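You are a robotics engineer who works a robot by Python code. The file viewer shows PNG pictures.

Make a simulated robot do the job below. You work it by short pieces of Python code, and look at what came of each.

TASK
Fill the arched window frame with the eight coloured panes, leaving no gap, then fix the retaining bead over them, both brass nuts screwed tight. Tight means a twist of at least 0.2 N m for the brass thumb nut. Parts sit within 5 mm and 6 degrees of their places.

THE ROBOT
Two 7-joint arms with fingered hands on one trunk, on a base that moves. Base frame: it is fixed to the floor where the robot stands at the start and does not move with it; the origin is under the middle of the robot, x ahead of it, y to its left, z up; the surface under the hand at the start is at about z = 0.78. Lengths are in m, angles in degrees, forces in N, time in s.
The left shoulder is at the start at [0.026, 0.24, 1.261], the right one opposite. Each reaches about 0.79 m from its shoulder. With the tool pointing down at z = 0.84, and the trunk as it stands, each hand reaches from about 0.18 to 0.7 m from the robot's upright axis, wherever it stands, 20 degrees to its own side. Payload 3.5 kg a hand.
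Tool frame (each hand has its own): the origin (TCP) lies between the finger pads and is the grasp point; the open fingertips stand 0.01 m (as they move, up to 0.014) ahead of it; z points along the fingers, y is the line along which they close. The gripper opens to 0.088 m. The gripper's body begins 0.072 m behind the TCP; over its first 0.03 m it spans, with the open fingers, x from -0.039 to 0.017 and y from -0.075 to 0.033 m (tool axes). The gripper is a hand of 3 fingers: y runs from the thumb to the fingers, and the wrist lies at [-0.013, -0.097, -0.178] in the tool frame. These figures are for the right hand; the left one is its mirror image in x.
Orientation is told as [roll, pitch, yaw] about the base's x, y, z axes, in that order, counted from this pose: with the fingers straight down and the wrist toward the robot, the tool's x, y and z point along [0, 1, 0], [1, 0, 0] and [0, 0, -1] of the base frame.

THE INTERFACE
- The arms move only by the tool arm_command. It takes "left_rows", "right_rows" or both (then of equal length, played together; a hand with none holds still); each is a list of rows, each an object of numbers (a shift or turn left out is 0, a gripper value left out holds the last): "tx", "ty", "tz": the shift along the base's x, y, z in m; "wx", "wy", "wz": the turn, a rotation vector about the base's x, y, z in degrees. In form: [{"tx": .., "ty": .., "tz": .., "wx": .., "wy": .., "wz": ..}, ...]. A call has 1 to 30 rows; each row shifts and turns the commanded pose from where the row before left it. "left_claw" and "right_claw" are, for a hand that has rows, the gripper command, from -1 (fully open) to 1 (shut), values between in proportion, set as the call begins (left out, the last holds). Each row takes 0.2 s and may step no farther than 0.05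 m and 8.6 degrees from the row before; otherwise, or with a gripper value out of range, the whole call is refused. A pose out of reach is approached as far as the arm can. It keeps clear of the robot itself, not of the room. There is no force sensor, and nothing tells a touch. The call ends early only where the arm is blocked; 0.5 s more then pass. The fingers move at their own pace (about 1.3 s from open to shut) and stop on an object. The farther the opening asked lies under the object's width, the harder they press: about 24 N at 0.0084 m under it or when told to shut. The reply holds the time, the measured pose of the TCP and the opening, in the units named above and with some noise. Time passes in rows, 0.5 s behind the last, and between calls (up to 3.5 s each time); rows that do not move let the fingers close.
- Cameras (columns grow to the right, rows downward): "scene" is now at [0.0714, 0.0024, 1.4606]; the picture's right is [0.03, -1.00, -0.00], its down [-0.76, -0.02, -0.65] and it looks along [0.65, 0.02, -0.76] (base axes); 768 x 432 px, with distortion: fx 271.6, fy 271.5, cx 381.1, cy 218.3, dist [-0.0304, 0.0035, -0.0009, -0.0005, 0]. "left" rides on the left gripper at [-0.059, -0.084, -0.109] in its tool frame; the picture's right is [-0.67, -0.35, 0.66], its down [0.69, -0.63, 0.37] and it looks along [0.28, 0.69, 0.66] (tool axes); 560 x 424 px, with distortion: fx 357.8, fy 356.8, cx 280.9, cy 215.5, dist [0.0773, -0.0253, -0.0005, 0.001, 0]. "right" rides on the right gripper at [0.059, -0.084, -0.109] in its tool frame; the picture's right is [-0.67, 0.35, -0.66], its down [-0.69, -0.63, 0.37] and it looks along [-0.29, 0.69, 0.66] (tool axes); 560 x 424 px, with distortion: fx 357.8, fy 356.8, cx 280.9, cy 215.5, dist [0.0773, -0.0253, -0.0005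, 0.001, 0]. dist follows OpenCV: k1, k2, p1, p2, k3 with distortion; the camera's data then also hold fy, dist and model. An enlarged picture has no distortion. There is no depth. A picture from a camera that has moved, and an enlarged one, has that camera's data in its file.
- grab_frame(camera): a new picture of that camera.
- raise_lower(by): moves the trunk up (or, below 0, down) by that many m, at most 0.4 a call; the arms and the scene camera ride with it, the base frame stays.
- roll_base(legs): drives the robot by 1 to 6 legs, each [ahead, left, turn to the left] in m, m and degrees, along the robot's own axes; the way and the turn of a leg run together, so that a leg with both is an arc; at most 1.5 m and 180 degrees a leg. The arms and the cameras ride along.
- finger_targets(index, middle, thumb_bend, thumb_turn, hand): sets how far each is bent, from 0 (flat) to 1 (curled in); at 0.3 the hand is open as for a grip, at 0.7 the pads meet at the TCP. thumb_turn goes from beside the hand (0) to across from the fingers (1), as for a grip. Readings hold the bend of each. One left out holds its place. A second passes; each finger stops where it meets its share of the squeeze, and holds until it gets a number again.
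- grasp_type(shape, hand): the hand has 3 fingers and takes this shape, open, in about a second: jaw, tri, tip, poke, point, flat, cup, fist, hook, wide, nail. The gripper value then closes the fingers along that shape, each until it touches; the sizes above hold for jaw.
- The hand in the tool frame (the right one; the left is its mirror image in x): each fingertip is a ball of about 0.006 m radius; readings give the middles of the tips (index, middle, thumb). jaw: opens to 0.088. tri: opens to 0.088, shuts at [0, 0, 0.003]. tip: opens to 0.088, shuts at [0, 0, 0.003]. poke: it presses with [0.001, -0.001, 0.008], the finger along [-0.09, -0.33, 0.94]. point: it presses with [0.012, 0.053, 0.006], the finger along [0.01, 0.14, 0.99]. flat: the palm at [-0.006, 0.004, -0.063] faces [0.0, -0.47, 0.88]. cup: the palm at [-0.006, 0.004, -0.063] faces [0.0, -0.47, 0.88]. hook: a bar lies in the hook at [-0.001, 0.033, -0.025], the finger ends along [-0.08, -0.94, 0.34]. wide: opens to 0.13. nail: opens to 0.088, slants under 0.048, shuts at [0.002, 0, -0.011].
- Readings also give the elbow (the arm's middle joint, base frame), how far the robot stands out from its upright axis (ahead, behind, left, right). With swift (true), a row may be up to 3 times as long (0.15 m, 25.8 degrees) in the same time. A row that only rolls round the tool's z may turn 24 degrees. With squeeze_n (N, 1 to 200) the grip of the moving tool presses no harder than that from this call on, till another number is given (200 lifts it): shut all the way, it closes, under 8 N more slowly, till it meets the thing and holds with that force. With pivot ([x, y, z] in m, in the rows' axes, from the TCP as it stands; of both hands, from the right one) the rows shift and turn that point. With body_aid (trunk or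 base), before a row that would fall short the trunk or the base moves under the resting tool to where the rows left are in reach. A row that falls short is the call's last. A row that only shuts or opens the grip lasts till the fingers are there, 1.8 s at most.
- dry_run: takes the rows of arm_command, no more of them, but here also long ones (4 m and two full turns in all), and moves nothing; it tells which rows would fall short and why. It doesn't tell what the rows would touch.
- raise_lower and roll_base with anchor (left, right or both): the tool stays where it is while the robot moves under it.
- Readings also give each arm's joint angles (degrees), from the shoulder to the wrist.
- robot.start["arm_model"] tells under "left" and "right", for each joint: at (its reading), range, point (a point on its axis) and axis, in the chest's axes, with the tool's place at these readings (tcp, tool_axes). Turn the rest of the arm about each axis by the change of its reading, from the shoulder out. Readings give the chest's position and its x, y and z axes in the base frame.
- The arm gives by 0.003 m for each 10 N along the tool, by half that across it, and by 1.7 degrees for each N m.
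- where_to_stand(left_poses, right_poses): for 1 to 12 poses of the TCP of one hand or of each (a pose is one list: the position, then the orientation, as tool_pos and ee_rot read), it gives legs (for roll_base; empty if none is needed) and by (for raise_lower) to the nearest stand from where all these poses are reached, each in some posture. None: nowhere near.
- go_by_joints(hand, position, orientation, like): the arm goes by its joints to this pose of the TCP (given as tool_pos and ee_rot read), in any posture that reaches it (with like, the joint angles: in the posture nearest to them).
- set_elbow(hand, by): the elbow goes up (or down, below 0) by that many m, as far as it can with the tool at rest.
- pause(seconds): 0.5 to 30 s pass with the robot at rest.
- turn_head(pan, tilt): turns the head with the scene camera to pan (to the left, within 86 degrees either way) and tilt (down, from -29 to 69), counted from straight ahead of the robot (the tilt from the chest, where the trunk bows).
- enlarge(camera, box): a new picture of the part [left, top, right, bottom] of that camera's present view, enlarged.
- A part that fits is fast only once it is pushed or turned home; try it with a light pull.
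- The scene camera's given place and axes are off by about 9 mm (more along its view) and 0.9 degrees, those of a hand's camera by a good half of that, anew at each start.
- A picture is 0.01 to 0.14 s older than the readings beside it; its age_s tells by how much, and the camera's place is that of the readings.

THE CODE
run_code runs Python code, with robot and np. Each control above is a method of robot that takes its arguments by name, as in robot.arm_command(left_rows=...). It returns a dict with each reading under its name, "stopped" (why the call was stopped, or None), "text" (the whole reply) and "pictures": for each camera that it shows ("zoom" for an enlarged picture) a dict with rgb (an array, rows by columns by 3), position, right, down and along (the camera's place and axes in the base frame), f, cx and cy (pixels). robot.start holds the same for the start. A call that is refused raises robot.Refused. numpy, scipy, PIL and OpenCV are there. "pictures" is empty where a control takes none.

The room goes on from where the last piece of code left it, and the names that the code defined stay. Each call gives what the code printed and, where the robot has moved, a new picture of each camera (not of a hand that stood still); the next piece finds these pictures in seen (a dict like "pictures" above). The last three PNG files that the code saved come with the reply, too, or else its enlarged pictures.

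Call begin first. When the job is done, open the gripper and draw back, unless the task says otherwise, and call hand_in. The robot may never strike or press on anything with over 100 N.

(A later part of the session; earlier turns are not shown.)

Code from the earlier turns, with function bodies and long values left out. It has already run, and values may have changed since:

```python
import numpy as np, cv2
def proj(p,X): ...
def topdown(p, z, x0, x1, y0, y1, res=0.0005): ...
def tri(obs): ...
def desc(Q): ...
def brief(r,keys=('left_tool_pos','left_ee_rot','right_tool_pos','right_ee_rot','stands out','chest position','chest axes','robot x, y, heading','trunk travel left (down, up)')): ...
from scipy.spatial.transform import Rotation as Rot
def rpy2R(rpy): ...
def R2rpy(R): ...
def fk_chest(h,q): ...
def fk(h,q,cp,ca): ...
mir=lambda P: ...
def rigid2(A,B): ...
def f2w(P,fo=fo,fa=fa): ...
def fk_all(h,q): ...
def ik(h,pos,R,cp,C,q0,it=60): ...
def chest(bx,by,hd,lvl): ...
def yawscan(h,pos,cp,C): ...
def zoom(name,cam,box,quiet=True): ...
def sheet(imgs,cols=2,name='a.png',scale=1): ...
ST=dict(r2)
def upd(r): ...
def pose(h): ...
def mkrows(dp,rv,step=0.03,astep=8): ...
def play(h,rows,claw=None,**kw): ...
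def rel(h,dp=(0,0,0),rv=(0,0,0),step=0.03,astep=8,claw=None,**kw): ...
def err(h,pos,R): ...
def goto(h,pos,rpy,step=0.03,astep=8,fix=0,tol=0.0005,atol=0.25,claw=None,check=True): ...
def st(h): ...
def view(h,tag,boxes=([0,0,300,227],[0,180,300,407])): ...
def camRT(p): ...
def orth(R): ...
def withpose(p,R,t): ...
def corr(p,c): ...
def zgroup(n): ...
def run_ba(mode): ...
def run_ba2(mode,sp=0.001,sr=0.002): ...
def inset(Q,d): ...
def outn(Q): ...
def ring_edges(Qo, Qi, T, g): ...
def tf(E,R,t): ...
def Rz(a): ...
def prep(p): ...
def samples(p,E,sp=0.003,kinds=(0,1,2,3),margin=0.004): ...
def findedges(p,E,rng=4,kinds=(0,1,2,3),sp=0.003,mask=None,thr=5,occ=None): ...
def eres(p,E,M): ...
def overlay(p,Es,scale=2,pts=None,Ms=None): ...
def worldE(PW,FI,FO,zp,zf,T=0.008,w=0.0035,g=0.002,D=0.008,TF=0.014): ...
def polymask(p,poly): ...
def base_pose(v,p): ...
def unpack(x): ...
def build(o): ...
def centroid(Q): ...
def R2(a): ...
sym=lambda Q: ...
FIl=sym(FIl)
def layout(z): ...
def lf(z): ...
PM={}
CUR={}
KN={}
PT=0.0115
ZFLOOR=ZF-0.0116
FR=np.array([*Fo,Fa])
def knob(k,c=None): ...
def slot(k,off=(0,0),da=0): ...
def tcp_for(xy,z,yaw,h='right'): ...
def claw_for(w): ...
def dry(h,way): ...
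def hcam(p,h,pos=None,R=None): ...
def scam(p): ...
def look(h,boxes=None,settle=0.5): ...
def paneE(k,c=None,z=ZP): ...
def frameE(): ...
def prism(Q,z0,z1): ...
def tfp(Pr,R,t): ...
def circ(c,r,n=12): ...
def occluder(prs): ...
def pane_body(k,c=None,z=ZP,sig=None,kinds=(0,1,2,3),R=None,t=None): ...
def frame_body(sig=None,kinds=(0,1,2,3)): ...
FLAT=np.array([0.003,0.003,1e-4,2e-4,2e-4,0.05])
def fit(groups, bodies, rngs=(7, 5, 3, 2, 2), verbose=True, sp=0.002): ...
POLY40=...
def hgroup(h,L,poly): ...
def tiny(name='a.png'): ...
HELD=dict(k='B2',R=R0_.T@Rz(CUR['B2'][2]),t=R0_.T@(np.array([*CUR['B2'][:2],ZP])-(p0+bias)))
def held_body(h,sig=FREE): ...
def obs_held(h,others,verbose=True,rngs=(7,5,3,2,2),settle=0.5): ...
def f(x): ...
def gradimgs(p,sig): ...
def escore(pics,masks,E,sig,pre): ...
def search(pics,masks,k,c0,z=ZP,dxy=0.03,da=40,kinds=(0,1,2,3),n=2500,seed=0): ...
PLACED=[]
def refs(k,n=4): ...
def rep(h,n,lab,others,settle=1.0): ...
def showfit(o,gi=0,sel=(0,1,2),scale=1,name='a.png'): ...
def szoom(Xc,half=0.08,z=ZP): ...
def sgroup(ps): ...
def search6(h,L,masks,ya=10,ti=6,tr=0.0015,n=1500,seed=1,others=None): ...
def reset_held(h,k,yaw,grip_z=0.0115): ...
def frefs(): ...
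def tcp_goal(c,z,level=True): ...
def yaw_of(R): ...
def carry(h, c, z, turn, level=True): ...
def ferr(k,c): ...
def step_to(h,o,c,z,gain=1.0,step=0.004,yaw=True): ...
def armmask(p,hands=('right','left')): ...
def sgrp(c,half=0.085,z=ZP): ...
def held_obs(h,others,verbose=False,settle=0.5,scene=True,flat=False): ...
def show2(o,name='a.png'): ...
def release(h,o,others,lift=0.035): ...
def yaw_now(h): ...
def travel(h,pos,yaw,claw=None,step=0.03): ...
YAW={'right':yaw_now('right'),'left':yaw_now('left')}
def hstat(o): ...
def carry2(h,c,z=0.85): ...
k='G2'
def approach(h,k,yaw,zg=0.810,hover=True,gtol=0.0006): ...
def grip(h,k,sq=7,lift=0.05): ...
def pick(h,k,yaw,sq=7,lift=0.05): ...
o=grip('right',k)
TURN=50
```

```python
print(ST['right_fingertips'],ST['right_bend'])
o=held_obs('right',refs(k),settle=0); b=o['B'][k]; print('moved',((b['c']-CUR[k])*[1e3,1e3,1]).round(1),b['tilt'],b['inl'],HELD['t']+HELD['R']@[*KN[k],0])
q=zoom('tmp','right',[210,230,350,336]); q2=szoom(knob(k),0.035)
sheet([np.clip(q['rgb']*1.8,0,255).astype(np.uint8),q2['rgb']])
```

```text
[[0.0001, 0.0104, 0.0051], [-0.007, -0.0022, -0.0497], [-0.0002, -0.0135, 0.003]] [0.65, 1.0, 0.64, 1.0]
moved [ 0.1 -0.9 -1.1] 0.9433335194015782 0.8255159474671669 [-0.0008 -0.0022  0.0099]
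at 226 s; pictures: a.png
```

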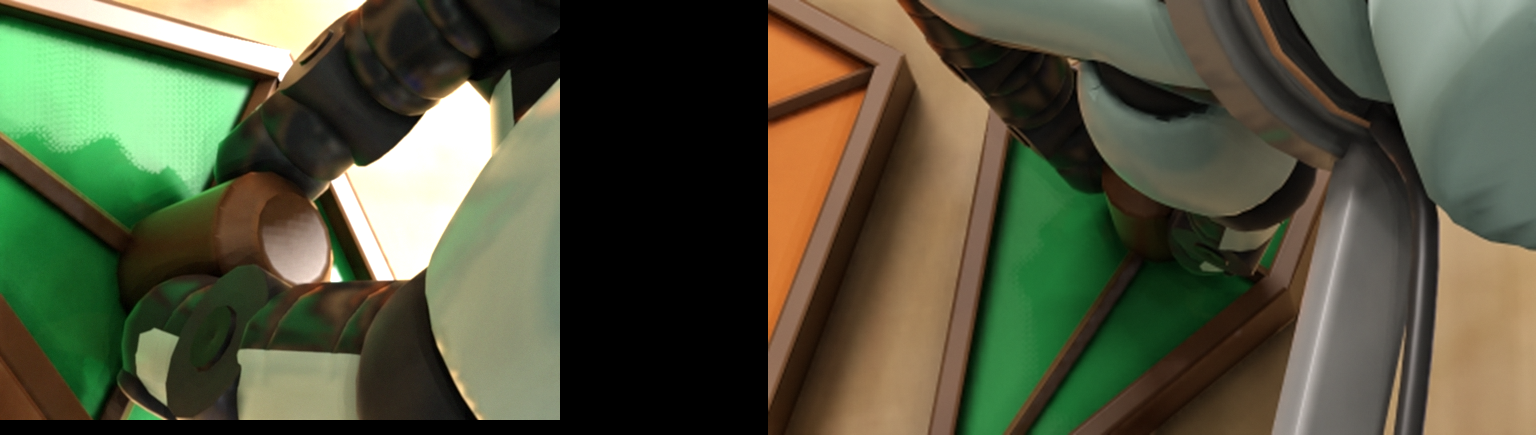

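```python
GOFF=np.array([0.0,-0.0015])
def grip(h,k,sq=7,lift=0.05):
    upd(robot.arm_command(**{h+'_rows':[{}],h+'_claw':1},squeeze_n=sq)); upd(robot.pause(seconds=0.8)); st(h)
    ft=np.array(ST[h+'_fingertips']); gap=ft[0,1]-ft[2,1]
    if not 0.018<gap<0.029: raise RuntimeError('grip %s'%ft)
    o=held_obs(h,refs(k),settle=0); b=o['B'][k]; print('gripped: moved',((b['c']-CUR[k])*[1e3,1e3,1]).round(1),'tilt %.1f'%b['tilt'],{n:round(float(v['inl']),2) for n,v in o['B'].items() if v['n']>20})
    if lift: rel(h,(0,0,0.008),step=0.004); rel(h,(0,0,lift-0.008),step=0.012)
    return o
rel('right',(0,0,0.008),step=0.004); rel('right',(0,0,0.042),step=0.012)
TURN=50
carry2('right',slot(k,(0.008,0.012)))
o=held_obs('right',frefs()); hstat(o); show2(o)
```

```text
right t 233.0 [0.7002, -0.3285, 0.8615] [0.5, 0.2, 107.9] w 0.0092 el [0.4591, -0.3907, 1.0678] q [59.3, 49.3, -34.2, 41.1, 139.5, -121.5, -64.9]
t 233.5 G2 off [ 8.3 10.1 -1.1] z 0.8479 tilt [-2.5  1.7] over floor 46.9..52.5 inl {'G2': 0.84, 'F': 0.88, 'B2': 0.96} cam [-0.7  0.2  0.6]
at 233 s; pictures: scene, right, a.png
```

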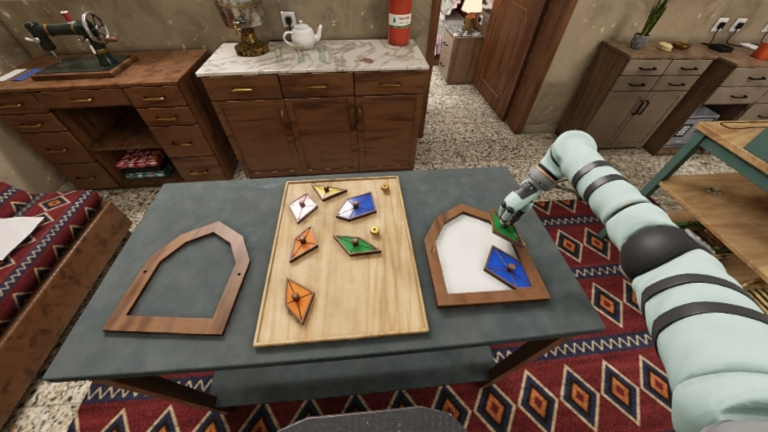

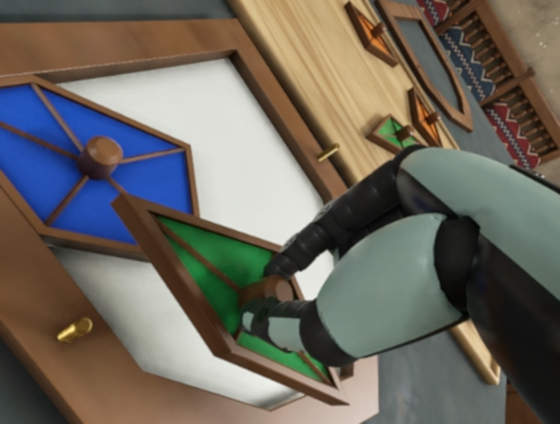

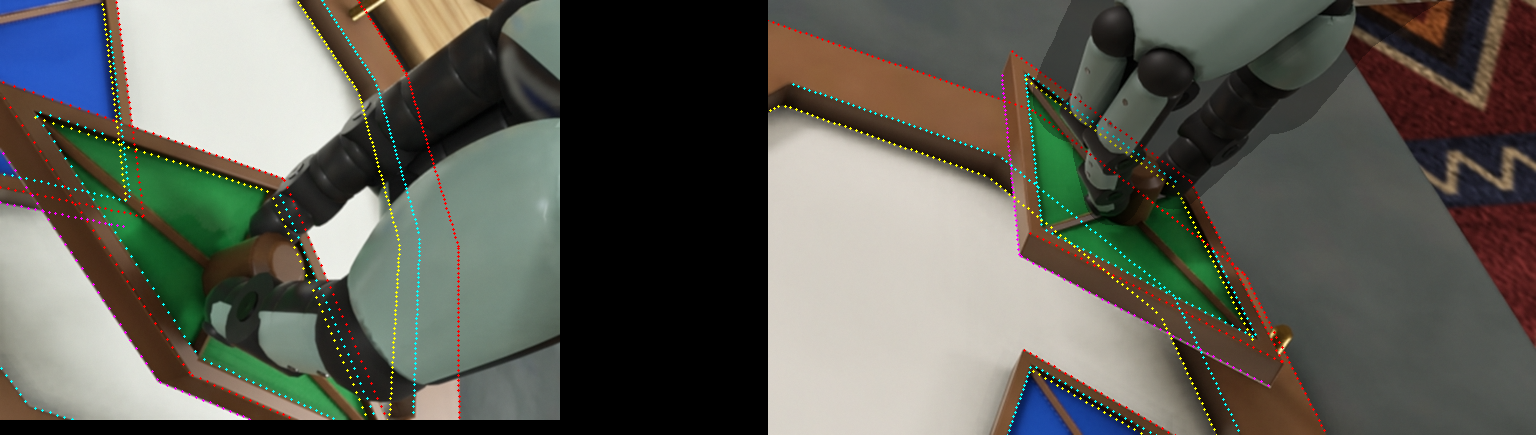

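```python
def wpoly(k,c): return PM[k]@R2(c[2]).T+c[:2]
def sep(A,B):
    best=-1e9
    for P,Q in((A,B),(B,A)):
        n=outn(P)[:,:2]; best=max(best,((Q@n.T).min(0)-(n*P).sum(1)).max())
    return best
def gaps(k,c):
    A=wpoly(k,c); F=FIl@R2(FR[2]).T+FR[:2]; n=outn(F)[:,:2]
    d={'w':((n*F).sum(1)-(A@n.T).max(0)).min()}
    for j in PLACED:
        if j!=k: d[j]=sep(A,wpoly(j,CUR[j]))
    return d
def clear(k,c): return min(gaps(k,c).values())
def entry(k,rmax=0.025,want=0.005):
    best=None
    for r_ in np.arange(0,rmax+1e-9,0.0005):
        for a in np.arange(0,360,3 if r_>0.004 else 15):
            off=r_*np.array([np.cos(np.radians(a)),np.sin(np.radians(a))]); v=min(clear(k,slot(k,off)),want)-0.02*r_
            if best is None or v>best[0]: best=(v,off)
    return best[1]
def gstr(k,c): return {a:round(float(b*1e3),1) for a,b in gaps(k,c).items() if b<0.012}
off=entry(k); c=slot(k,off); print(off,gstr(k,c))
for z in (0.825,0.813,0.804,0.799):
    step_to('right',o,c,z,step=0.006 if z>0.81 else 0.003); o=held_obs('right',frefs()); hstat(o); print('   gaps',gstr(k,o['B'][k]['c']))
show2(o)
```

```text
[0.0005 0.0009] {'w': 1.2, 'B2': 1.1}
t 235.4 G2 off [ 0.7  1.9 -0.1] z 0.8255 tilt [-2.2  1.4] over floor 25.0..29.6 inl {'G2': 0.81, 'F': 0.91, 'B2': 0.96} cam [-0.5  0.2  0.2]
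   gaps {'w': 1.7, 'B2': 0.6}
t 236.8 G2 off [ 1.4  0.3 -0.1] z 0.8128 tilt [-2.2  1.3] over floor 12.3..16.9 inl {'G2': 0.75, 'F': 0.83, 'B2': 0.95} cam [-0.7  0.  -0.2]
   gaps {'w': 0.1, 'B2': 2.2}
t 238.2 G2 off [-0.3  0.3  0.4] z 0.8033 tilt [-2.2  1.5] over floor 2.7..7.5 inl {'G2': 0.72, 'F': 0.86, 'B2': 0.95} cam [-0.3  1.3  0.2]
   gaps {'w': 0.6, 'B2': 0.8}
t 239.4 G2 off [-0.9  0.2  0.1] z 0.7995 tilt [-1.6  0.5] over floor 0.2..2.4 inl {'G2': 0.78, 'F': 0.93, 'B2': 0.95} cam [-1.2  0.4  0.3]
   gaps {'w': 0.8, 'B2': 0.5}
at 239 s; pictures: scene, right, a.png
```

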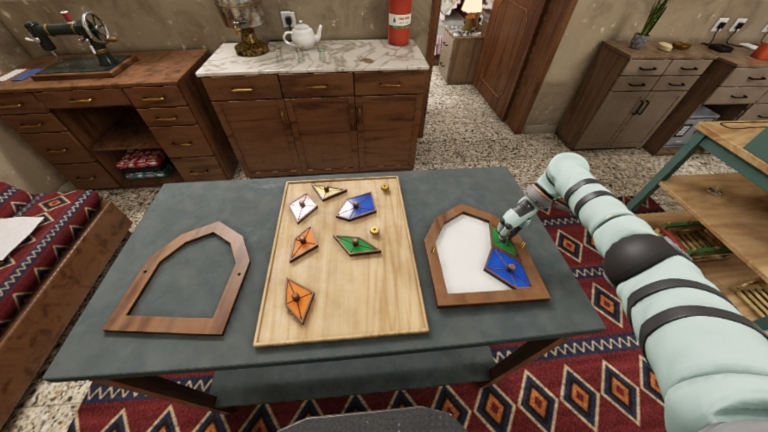

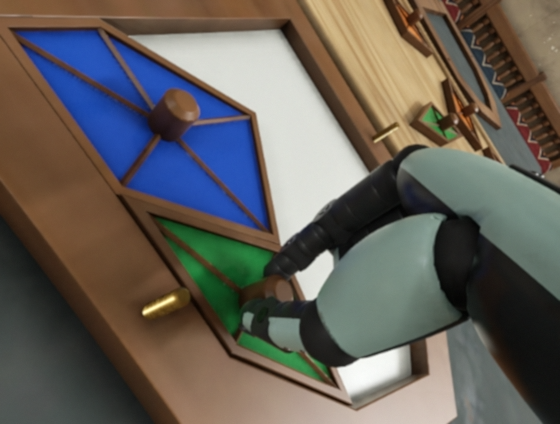

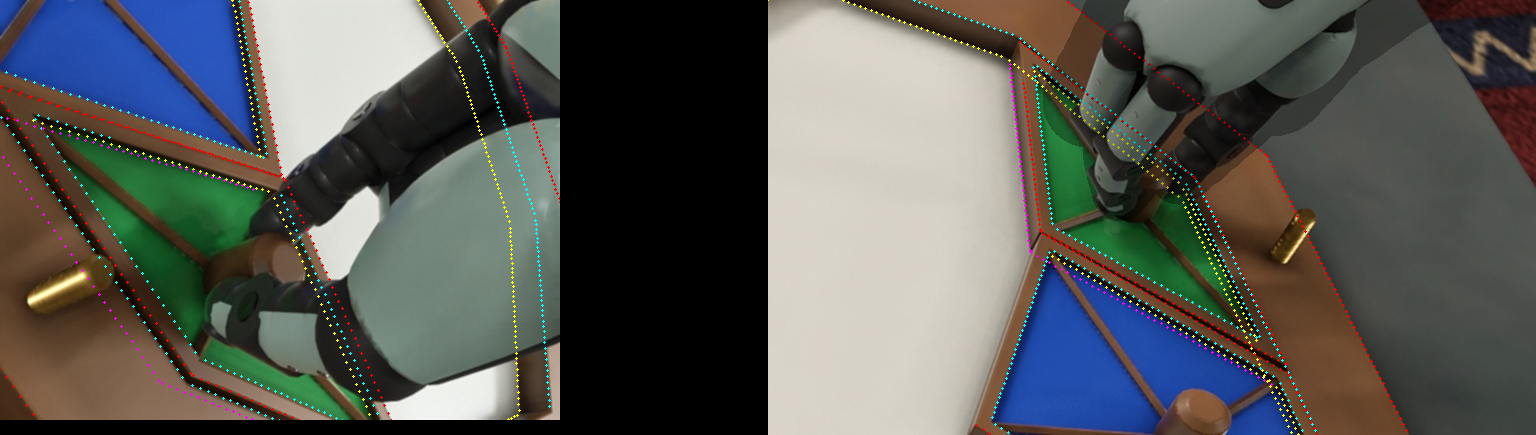

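```python
step_to('right',o,slot(k,(-0.0002,-0.0008)),0.7984,step=0.002); o=held_obs('right',frefs()); hstat(o); print('   gaps',gstr(k,o['B'][k]['c']))
o=release('right',o,frefs()); show2(o); PLACED.append(k); print(gstr(k,CUR[k]))
```

```text
t 240.4 G2 off [-0.3 -0.4  0.1] z 0.7980 tilt [0.5 1. ] over floor -1.6..0.5 inl {'G2': 0.72, 'F': 0.92, 'B2': 0.95} cam [-0.5 -0.   0.1]
   gaps {'w': 0.2, 'B2': 1.4}
released; moved [-0.   0.3 -0.4]
t 244.7 G2 off [-0.3 -0.1 -0.3] z 0.7986 tilt [ 0.2 -0. ] over floor 0.1..0.3 inl {'G2': 0.97, 'F': 0.9, 'B2': 0.97} cam [-0.3 -0.1  0.4]
{'w': 0.5, 'B2': 1.0}
at 245 s; pictures: scene, right, a.png
```

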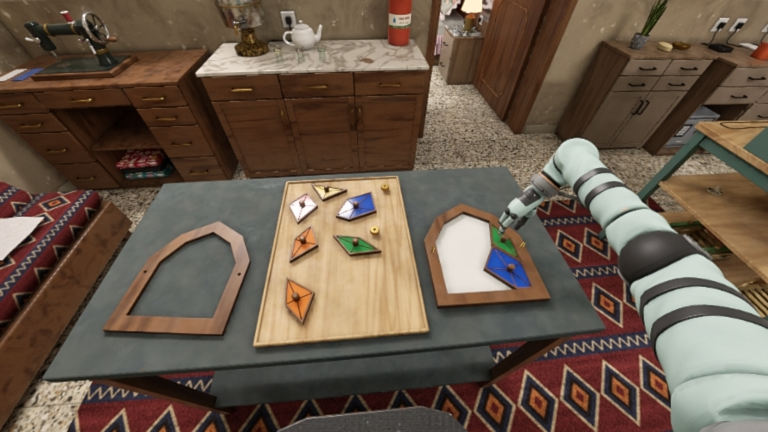

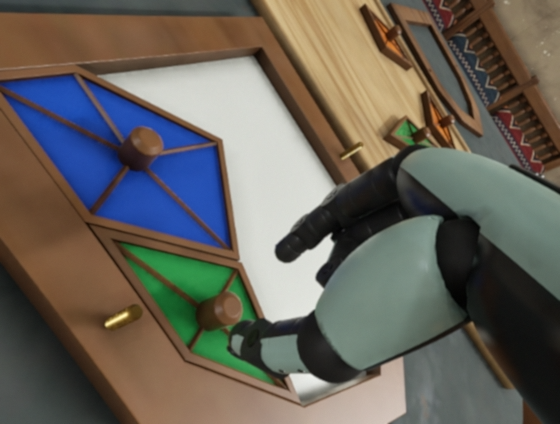

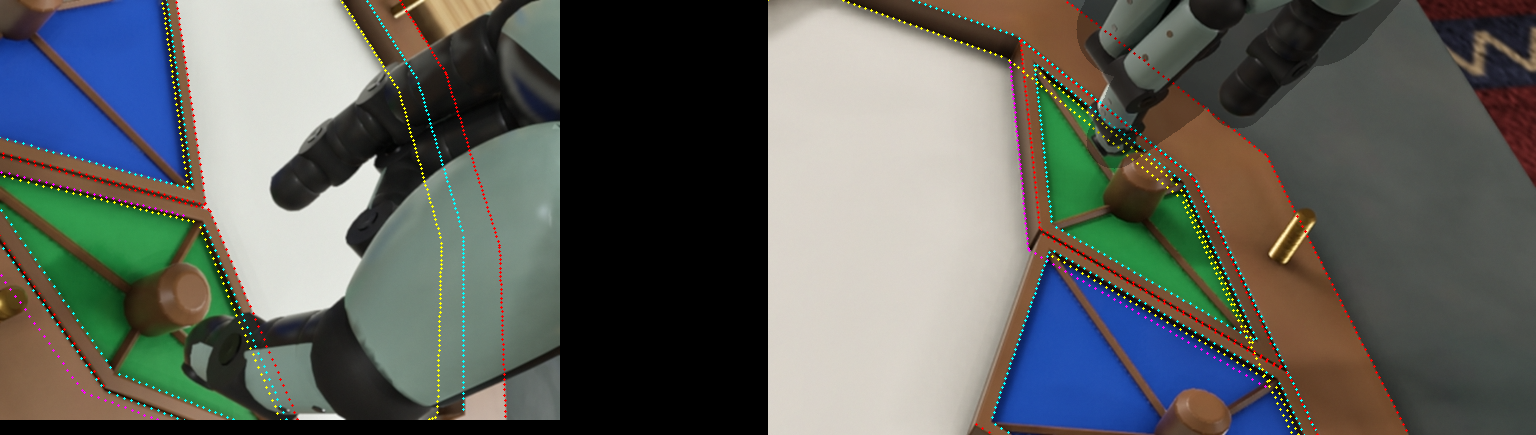

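```python
k='O1'; TURN=40.6
a=knob(k);b=knob(k,slot(k))
for y0 in (30,45,60):
    print(y0,dry('right',[([0.69,-0.34,0.875],107),([*a,0.875],y0),([*a,0.81],y0),([*a,0.86],y0),([*b,0.86],y0+TURN),([*b,0.81],y0+TURN)]))
off=entry(k); print(off,gstr(k,slot(k,off))); tiny()
```

```text
30 every row is in reach
45 every row is in reach
60 right hand would fall short: row 6 (row 6: the arm is stretched; short by 0.039 m and 0.0 degrees; the last pose is in reach with the trunk moved by -0.1 m; with body_aid the robot looks for a place from which the rows are in reach)
[-0.0103  0.0103] {'w': 5.0, 'B2': 5.7, 'G2': 8.9}
at 245 s; pictures: scene, a.png
```

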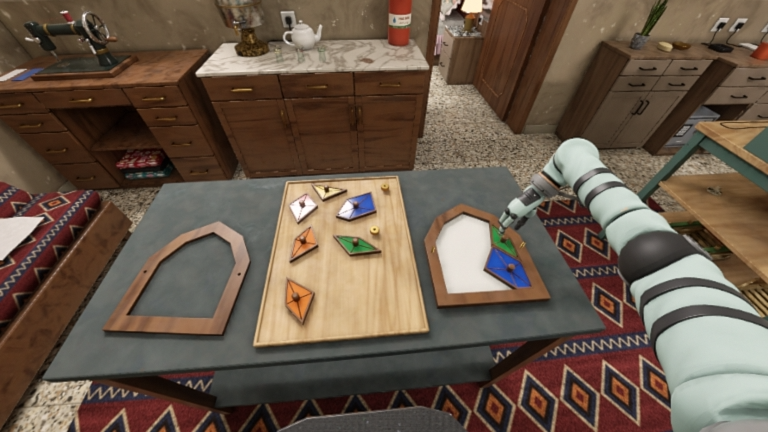

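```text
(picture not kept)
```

```python
o=pick('right',k,40)
c=slot(k,off)
carry2('right',c)
o=held_obs('right',frefs()); hstat(o)
for z in (0.82,0.806,0.7992):
    step_to('right',o,c,z,step=0.006 if z>0.81 else 0.003); o=held_obs('right',frefs()); hstat(o); print('   gaps',gstr(k,o['B'][k]['c']))
    if clear(k,o['B'][k]['c'])<0.001: break
show2(o)
```

```text
right t 250.4 [0.6973, 0.1829, 0.8746] [0.2, 0.3, 40.0] w 0.0368 el [0.4821, -0.1357, 1.0449] q [74.5, 2.6, -52.9, 56.3, 58.9, -71.2, 46.7]
  appr 0 inl 0.75 d [ -0.7   1.  -29.4] cam [0.  0.  0.4]
  appr 1 inl 0.64 d [  1.   -2.2 -12.7] cam [-0.2 -0.1  0.6]
  appr 2 inl 0.72 d [ 0.   0.4 -0.7] cam [ 0.1  0.  -0.4]
right t 257.4 [0.6982, 0.1829, 0.8109] [-0.2, 0.0, 39.7] w 0.0091 el [0.4644, -0.122, 1.026] q [71.2, -1.7, -55.8, 45.8, 52.8, -59.2, 41.2]
gripped: moved [-0.2 -0.2  0.3] tilt 0.2 {'O1': 0.73}
right t 264.6 [0.7345, -0.2786, 0.8588] [0.2, -0.2, 80.5] w 0.0092 el [0.4439, -0.3974, 1.0481] q [54.2, 48.8, -31.2, 54.2, 124.4, -94.3, -46.9]
t 265.1 O1 off [-12.3   9.5  -2. ] z 0.8474 tilt [-0.7  1.3] over floor 47.5..50.6 inl {'O1': 0.9, 'F': 0.76, 'B2': 0.89, 'G2': 0.98} cam [-0.2  0.5  0.2]
t 266.9 O1 off [-11.3  10.5   0.1] z 0.8216 tilt [0.1 1. ] over floor 22.4..24.3 inl {'O1': 0.81, 'F': 0.74, 'B2': 0.4, 'G2': 0.94} cam [-0.2  0.4  0.6]
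   gaps {'w': 5.7, 'B2': 5.3, 'G2': 8.8}
t 268.9 O1 off [-9.5  9.9 -0.1] z 0.8053 tilt [-0.4  1.2] over floor 5.6..8.3 inl {'O1': 0.85, 'F': 0.79, 'B2': 0.94, 'G2': 0.88} cam [ 0.6  0.1 -0.2]
   gaps {'w': 4.6, 'B2': 5.8, 'G2': 8.8}
t 270.3 O1 off [-10.4  11.   -0. ] z 0.8002 tilt [-0.1  1.2] over floor 0.6..3.1 inl {'O1': 0.87, 'F': 0.8, 'B2': 0.99, 'G2': 0.83} cam [-0.3 -0.2  0.2]
   gaps {'w': 4.7, 'B2': 6.3, 'G2': 9.6}
at 270 s; pictures: scene, right, a.png
```

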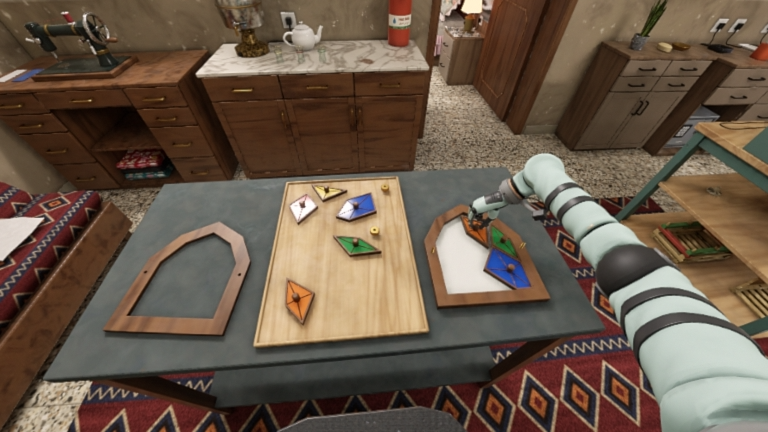

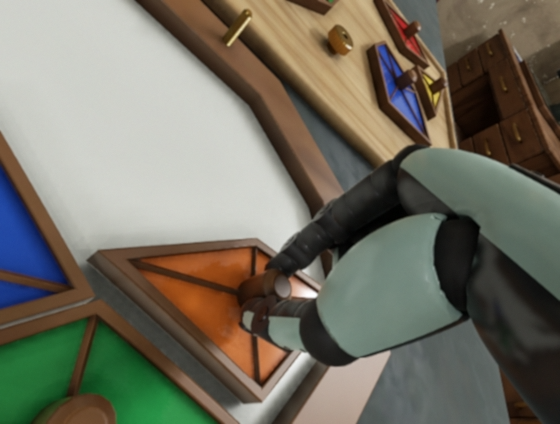

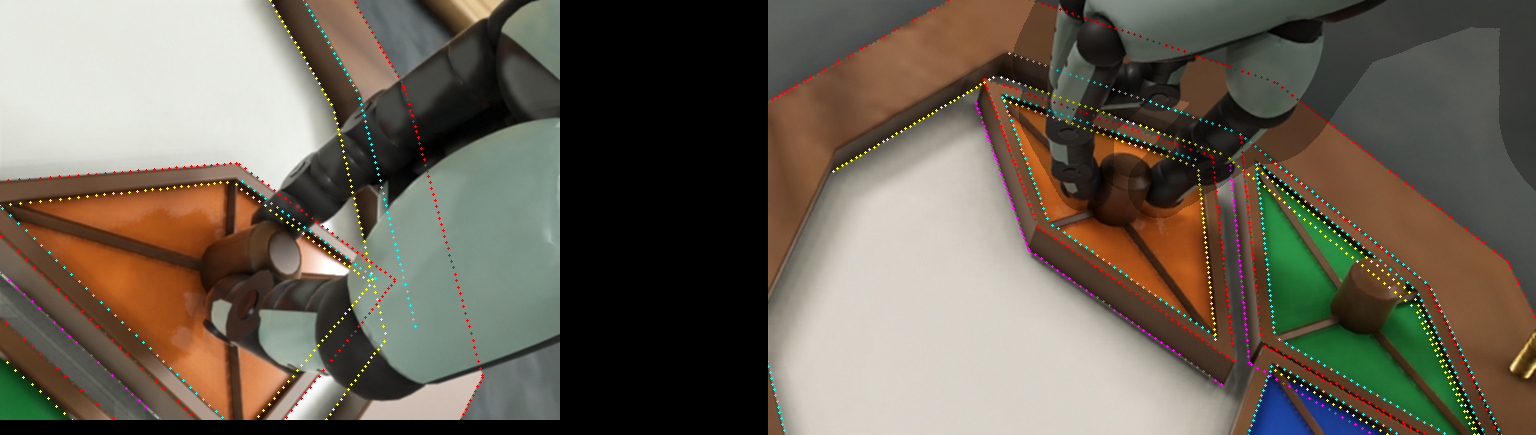

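```python
def slide(h,o,tgt,via=True,z=0.7988,n=3,tol=0.0006):
    k=HELD['k']; c=slot(k,tgt); e=ferr(k,o['B'][k]['c'])[:2]/1e3-np.array(tgt)
    if via and np.linalg.norm(e)>0.004:
        step_to(h,o,slot(k,np.array(tgt)+e/np.linalg.norm(e)*0.0025),z+0.0006,step=0.003); o=held_obs(h,frefs()); hstat(o)
    for i in range(n):
        step_to(h,o,c,z,step=0.002,gain=0.9); o=held_obs(h,frefs()); hstat(o); b=o['B'][k]; print('   gaps',gstr(k,b['c']))
        f=ferr(k,b['c'])
        if np.linalg.norm(f[:2]/1e3-np.array(tgt))<tol and abs(f[2])<0.6 and b['t'][2]<0.7995: break
    return o
o=slide('right',o,(0.0003,-0.0007))
o=release('right',o,frefs()); show2(o); PLACED.append(k); print(gstr(k,CUR[k]))
```

```text
t 272.1 O1 off [-0.5  1.1  2.3] z 0.7985 tilt [-0.4 -0.2] over floor -0.1..0.4 inl {'O1': 0.88, 'F': 0.8, 'B2': 0.93, 'G2': 0.89} cam [ 0.2  0.3 -0.4]
t 273.5 O1 off [-1.  -1.  -0.6] z 0.7980 tilt [0.6 0.1] over floor -0.7..-0.1 inl {'O1': 0.79, 'F': 0.76, 'B2': 0.68, 'G2': 0.85} cam [ 0.2 -0.2  0.4]
   gaps {'w': 0.5, 'B2': 1.7, 'G2': 0.4}
t 274.5 O1 off [ 0.4 -0.4  0.1] z 0.7990 tilt [-0.6  0.2] over floor 0.1..1.0 inl {'O1': 0.86, 'F': 0.79, 'B2': 0.93, 'G2': 0.87} cam [ 0.4  0.3 -1.1]
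   gaps {'w': 0.1, 'B2': 2.5, 'G2': 1.1}
released; moved [ 0.1 -0.3  0. ]
t 278.9 O1 off [ 0.5 -0.7  0.2] z 0.7980 tilt [ 0.4 -0.2] over floor -0.7..0.0 inl {'O1': 0.92, 'F': 0.75, 'B2': 0.61, 'G2': 0.82} cam [-0.3 -0.2  0.9]
{'w': -0.1, 'B2': 2.5, 'G2': 0.7}
at 279 s; pictures: scene, right, a.png
```

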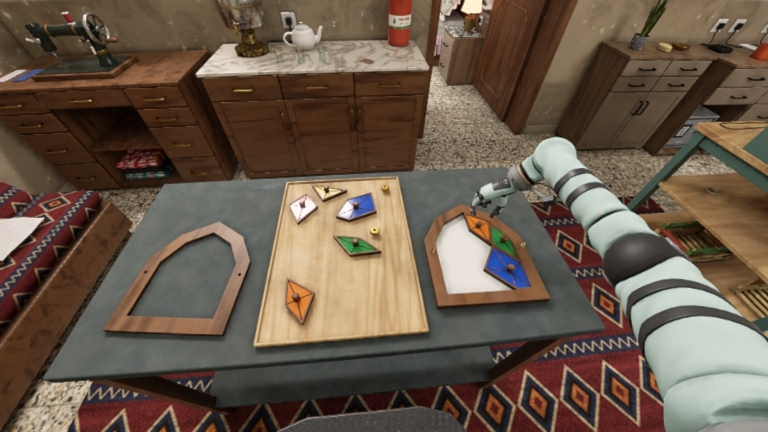

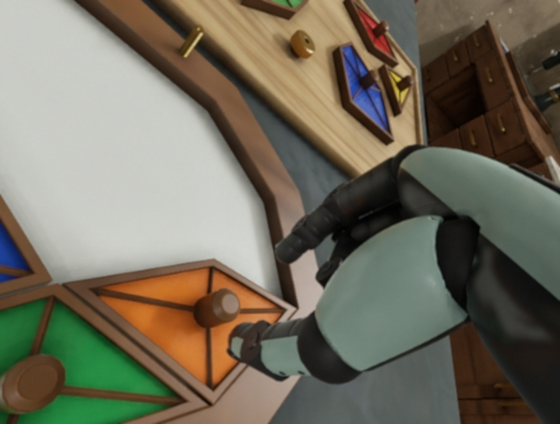

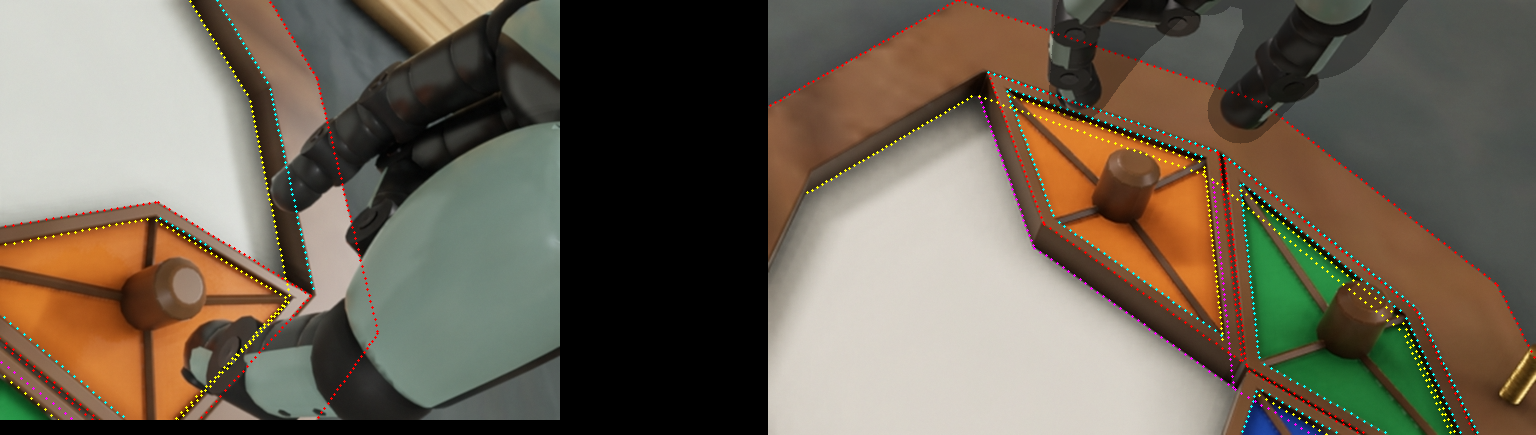

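```python
k='O2'; TURN=135.5
a=knob(k);b=knob(k,slot(k))
p=pose('right')[0]
for y0 in (-45,-35,-25,-15):
    print(y0,dry('right',[([p[0],p[1],0.875],80),([*a,0.875],y0),([*a,0.81],y0),([*a,0.86],y0),([*b,0.86],y0+TURN),([*b,0.81],y0+TURN)]))
off=entry(k); print(off,gstr(k,slot(k,off))); tiny()
```

```text
-45 right hand would fall short: row 4, 5, 6, 7 (row 4: the arm would meet the robot's body; short by 0.038 m and 9.0 degrees; another posture of the arm reaches the last pose; with body_aid the robot looks for a place from which the rows are in reach)
-35 right hand would fall short: row 3, 4, 5 (row 3: the arm would meet the robot's body; short by 0.01 m and 2.0 degrees; another posture of the arm reaches the last pose; with body_aid the robot looks for a place from which the rows are in reach)
-25 right hand would fall short: row 9 (row 9: the arm is stretched; short by 0.038 m and 0.0 degrees; the last pose is in reach with the trunk moved by -0.1 m; with body_aid the robot looks for a place from which the rows are in reach)
-15 right hand would fall short: row 8, 9 (row 8: the arm is stretched; short by 0.013 m and 4.0 degrees; the last pose is in reach with the trunk moved by -0.15 m; with body_aid the robot looks for a place from which the rows are in reach)
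[-0.0142  0.003 ] {'w': 5.6, 'O1': 5.0}
at 279 s; pictures: scene, a.png
```

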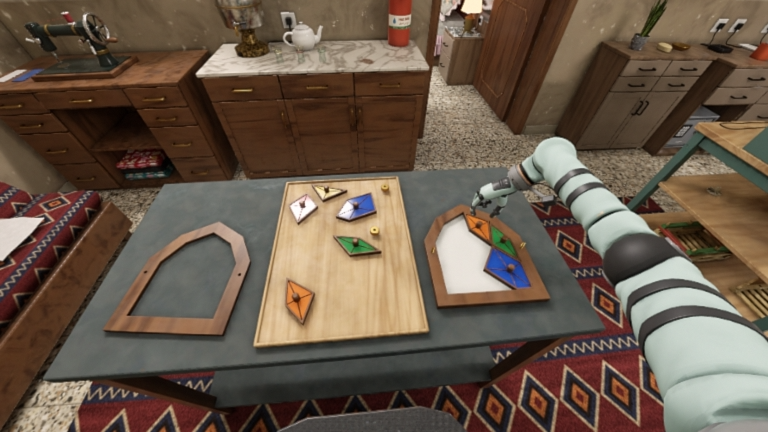

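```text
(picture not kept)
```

```python
def setdown(h,c):
    k=HELD['k']; carry2(h,c,z=0.85); CUR[k]=np.array(c)
    o=held_obs(h,refs(k)); hstat(o)
    for z in (0.808,0.7988):
        step_to(h,o,c,z,step=0.007 if z>0.8 else 0.003); o=held_obs(h,refs(k)); hstat(o)
    if o['B'][k]['t'][2]>0.8: step_to(h,o,o['B'][k]['c'],0.7985,step=0.002); o=held_obs(h,refs(k)); hstat(o)
    return release(h,o,refs(k))
o=pick('right',k,15); TURN=70
o=setdown('right',np.array([0.555,-0.01,CUR[k][2]+TURN])); show2(o); print(CUR[k])
```

```text
right t 283.8 [0.5437, 0.1713, 0.8748] [0.0, -0.3, 14.9] w 0.0374 el [0.4354, -0.1449, 0.9724] q [58.6, -1.1, -59.0, 92.7, 51.1, -120.4, 108.3]
  appr 0 inl 0.91 d [  0.2  -0.1 -30.7] cam [-0.4  0.1 -0.5]
  appr 1 inl 0.90 d [ -0.    0.3 -12.2] cam [ 0.1 -0.  -0.7]
  appr 2 inl 0.86 d [-0.3  0.3 -0.1] cam [ 0.4  0.1 -0.3]
right t 290.5 [0.5415, 0.1713, 0.8099] [-0.1, 0.4, 15.0] w 0.0109 el [0.4269, -0.1503, 0.9608] q [56.6, -0.1, -66.3, 85.6, 43.4, -106.4, 106.1]
gripped: moved [2.2 0.9 0.4] tilt 2.2 {'O2': 0.78}
right t 295.1 [0.5539, -0.009, 0.8607] [-0.1, -0.1, 84.8] w 0.0111 el [0.447, -0.3774, 1.0293] q [55.3, 45.3, -57.4, 110.6, 90.6, -67.4, 4.9]
t 295.6 O2 off [-177.7  231.7  -66.1] z 0.8508 tilt [-1.9  0.5] over floor 51.2..53.4 inl {'O2': 0.87, 'G1': 0.89} cam [-0.1  0.4  0.2]
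t 297.8 O2 off [-177.8  229.6  -65.8] z 0.8067 tilt [-3.2  0.8] over floor 6.2..10.0 inl {'O2': 0.73, 'G1': 0.87} cam [-0.   0.3  0.3]
t 299.3 O2 off [-177.4  230.4  -64.7] z 0.7981 tilt [-1.2  0.2] over floor -1.0..0.4 inl {'O2': 0.86, 'G1': 0.83} cam [-0.  -0.2  0.5]
released; moved [-0.4 -0.7  1. ]
t 303.6 O2 off [-177.8  229.7  -63.7] z 0.7987 tilt [-0.1  0. ] over floor 0.2..0.3 inl {'O2': 0.95} cam [ 0.1 -0.  -0.2]
[  0.5549  -0.01   -61.124 ]
at 304 s; pictures: scene, right, a.png
```

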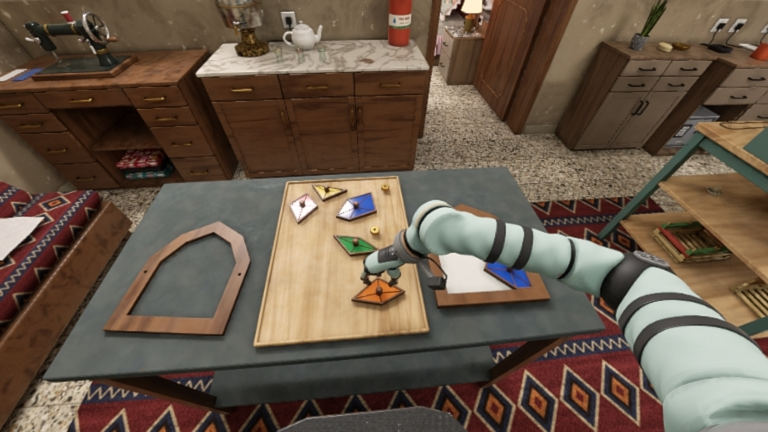

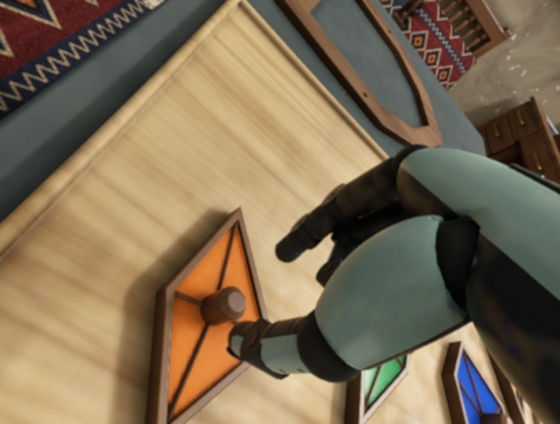

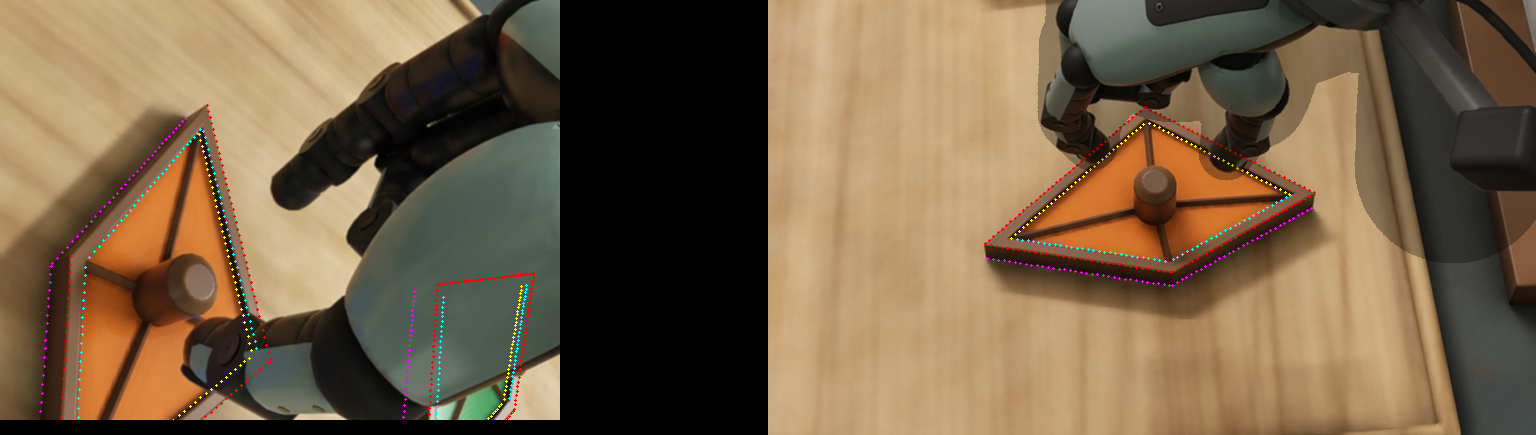

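```python
def bring(h,k,yaw,off):
    global TURN
    TURN=(FR[2]-CUR[k][2]+180)%360-180
    o=pick(h,k,yaw); c=slot(k,off); carry2(h,c)
    o=held_obs(h,frefs()); hstat(o)
    for z in (0.82,0.806,0.7992):
        step_to(h,o,c,z,step=0.006 if z>0.81 else 0.003); o=held_obs(h,frefs()); hstat(o); print('   gaps',gstr(k,o['B'][k]['c']))
        if clear(k,o['B'][k]['c'])<0.001: print('tight'); break
    return o
o=bring('right',k,20,off); show2(o)
```

```text
right t 307.1 [0.553, -0.0122, 0.8747] [0.0, 0.3, 20.1] w 0.0409 el [0.4487, -0.3391, 0.9971] q [53.4, 36.4, -59.7, 124.2, 60.7, -109.6, 102.4]
  appr 0 inl 0.92 d [ -0.4  -2.2 -31.1] cam [-0.   0.   0.4]
  appr 1 inl 0.83 d [ -1.2   1.  -12.4] cam [0.3 0.4 0.2]
  appr 2 inl 0.73 d [ 0.6 -0.4  0.4] cam [-0.   0.2  0.3]
right t 314.6 [0.5538, -0.01, 0.8093] [0.1, -0.2, 20.0] w 0.0133 el [0.4266, -0.3406, 0.9681] q [47.5, 35.1, -64.8, 117.5, 46.0, -97.1, 96.7]
gripped: moved [ 2.6 -0.3  0.5] tilt 2.1 {'O2': 0.74, 'G1': 1.0}
right t 320.3 [0.7263, -0.2301, 0.8627] [-0.1, -0.3, 83.2] w 0.0132 el [0.4502, -0.4015, 1.0677] q [58.9, 52.6, -47.4, 62.2, 130.3, -82.8, -47.0]
t 320.8 O2 off [-13.    5.5  -1.1] z 0.8500 tilt [-0.6  1.6] over floor 50.4..53.3 inl {'O2': 0.86, 'F': 0.93, 'G2': 0.55, 'O1': 0.86} cam [ 0.3 -0.4  0.1]
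t 323.3 O2 off [-14.1   4.5  -0. ] z 0.8203 tilt [-0.3  1.6] over floor 20.6..23.6 inl {'O2': 0.83, 'F': 0.72, 'B2': 0.98, 'G2': 0.98, 'O1': 0.71} cam [ 0.1 -0.6  0.8]
   gaps {'w': 4.2, 'O1': 6.6}
t 325.0 O2 off [-14.7   2.8  -0. ] z 0.8076 tilt [-0.5  1.6] over floor 8.0..10.8 inl {'O2': 0.83, 'F': 0.74, 'B2': 0.98, 'G2': 0.98, 'O1': 0.62} cam [-0.3 -0.6 -0.4]
   gaps {'w': 6.0, 'O1': 4.8}
t 326.4 O2 off [-14.2   2.3   0.2] z 0.7988 tilt [0.  0.2] over floor 0.2..0.7 inl {'O2': 0.89, 'F': 0.74, 'B2': 0.96, 'G2': 0.98, 'O1': 0.55} cam [-0.1  0.  -0.1]
   gaps {'w': 6.2, 'O1': 4.5}
at 326 s; pictures: scene, right, a.png
```

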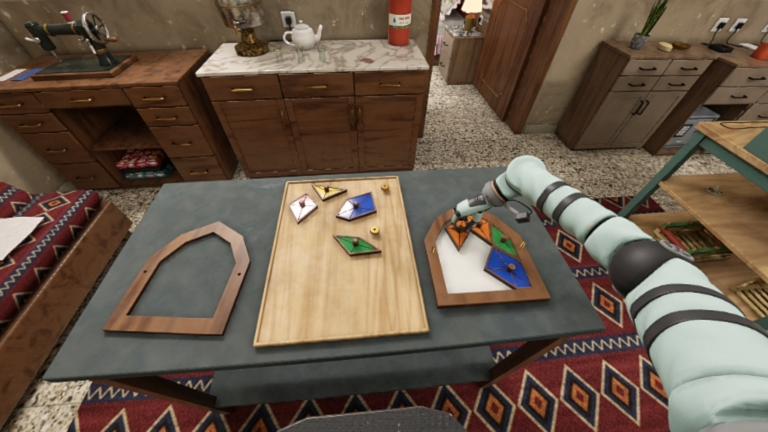

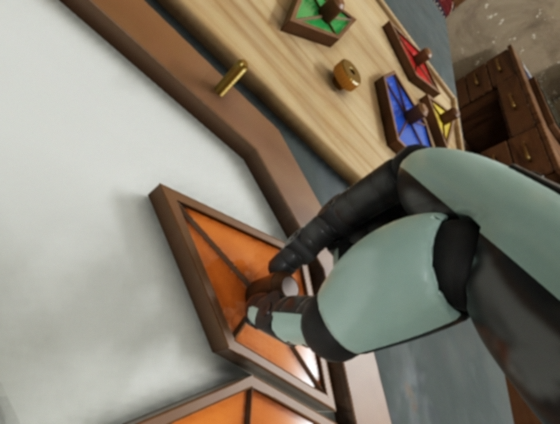

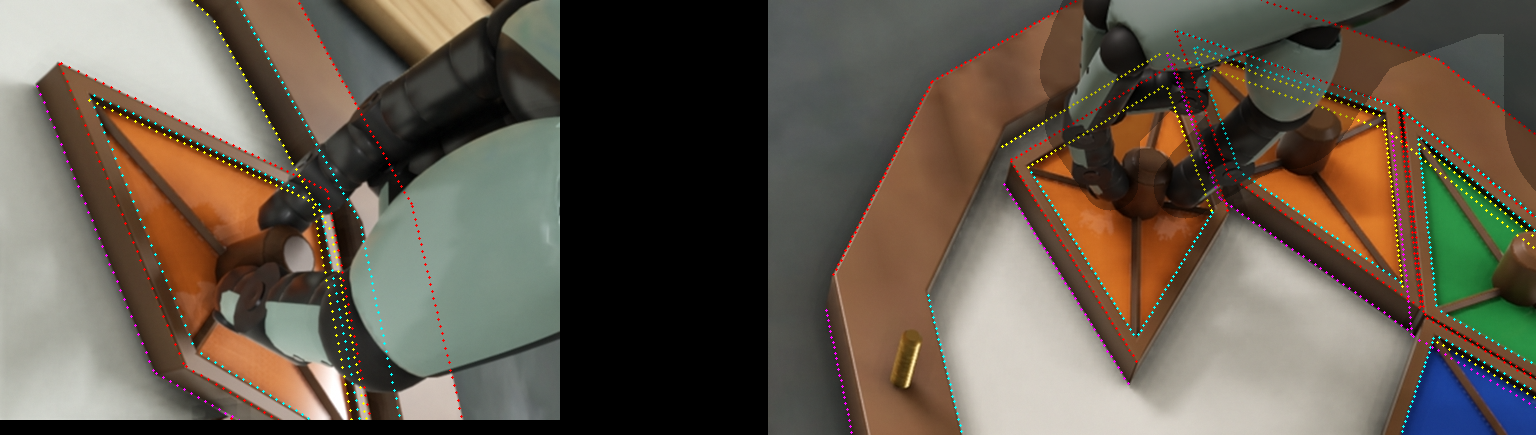

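```python
o=slide('right',o,(0.0007,0.0))
o=release('right',o,frefs()); show2(o); PLACED.append(k); print(gstr(k,CUR[k]))
```

```text
t 328.3 O2 off [-1.5  1.3 -0.2] z 0.7986 tilt [ 0.1 -0.1] over floor 0.1..0.3 inl {'O2': 0.87, 'F': 0.74, 'B2': 0.98, 'G2': 0.94, 'O1': 0.64} cam [-0.4 -0.2  0.1]
t 329.4 O2 off [ 0.9 -0.4 -0.2] z 0.7991 tilt [0.1 0.5] over floor 0.2..1.3 inl {'O2': 0.86, 'F': 0.73, 'B2': 0.98, 'G2': 0.94, 'O1': 0.62} cam [0.  0.1 0.9]
   gaps {'w': 0.1, 'O1': 1.4}
released; moved [ 0.1 -0.3  0. ]
t 333.8 O2 off [ 0.9 -0.7 -0.2] z 0.7987 tilt [-0.1 -0. ] over floor 0.3..0.4 inl {'O2': 0.85, 'F': 0.76, 'B2': 0.98, 'G2': 0.9, 'O1': 0.79} cam [0.8 0.7 0.7]
{'w': 0.2, 'O1': 1.1}
at 334 s; pictures: scene, right, a.png
```

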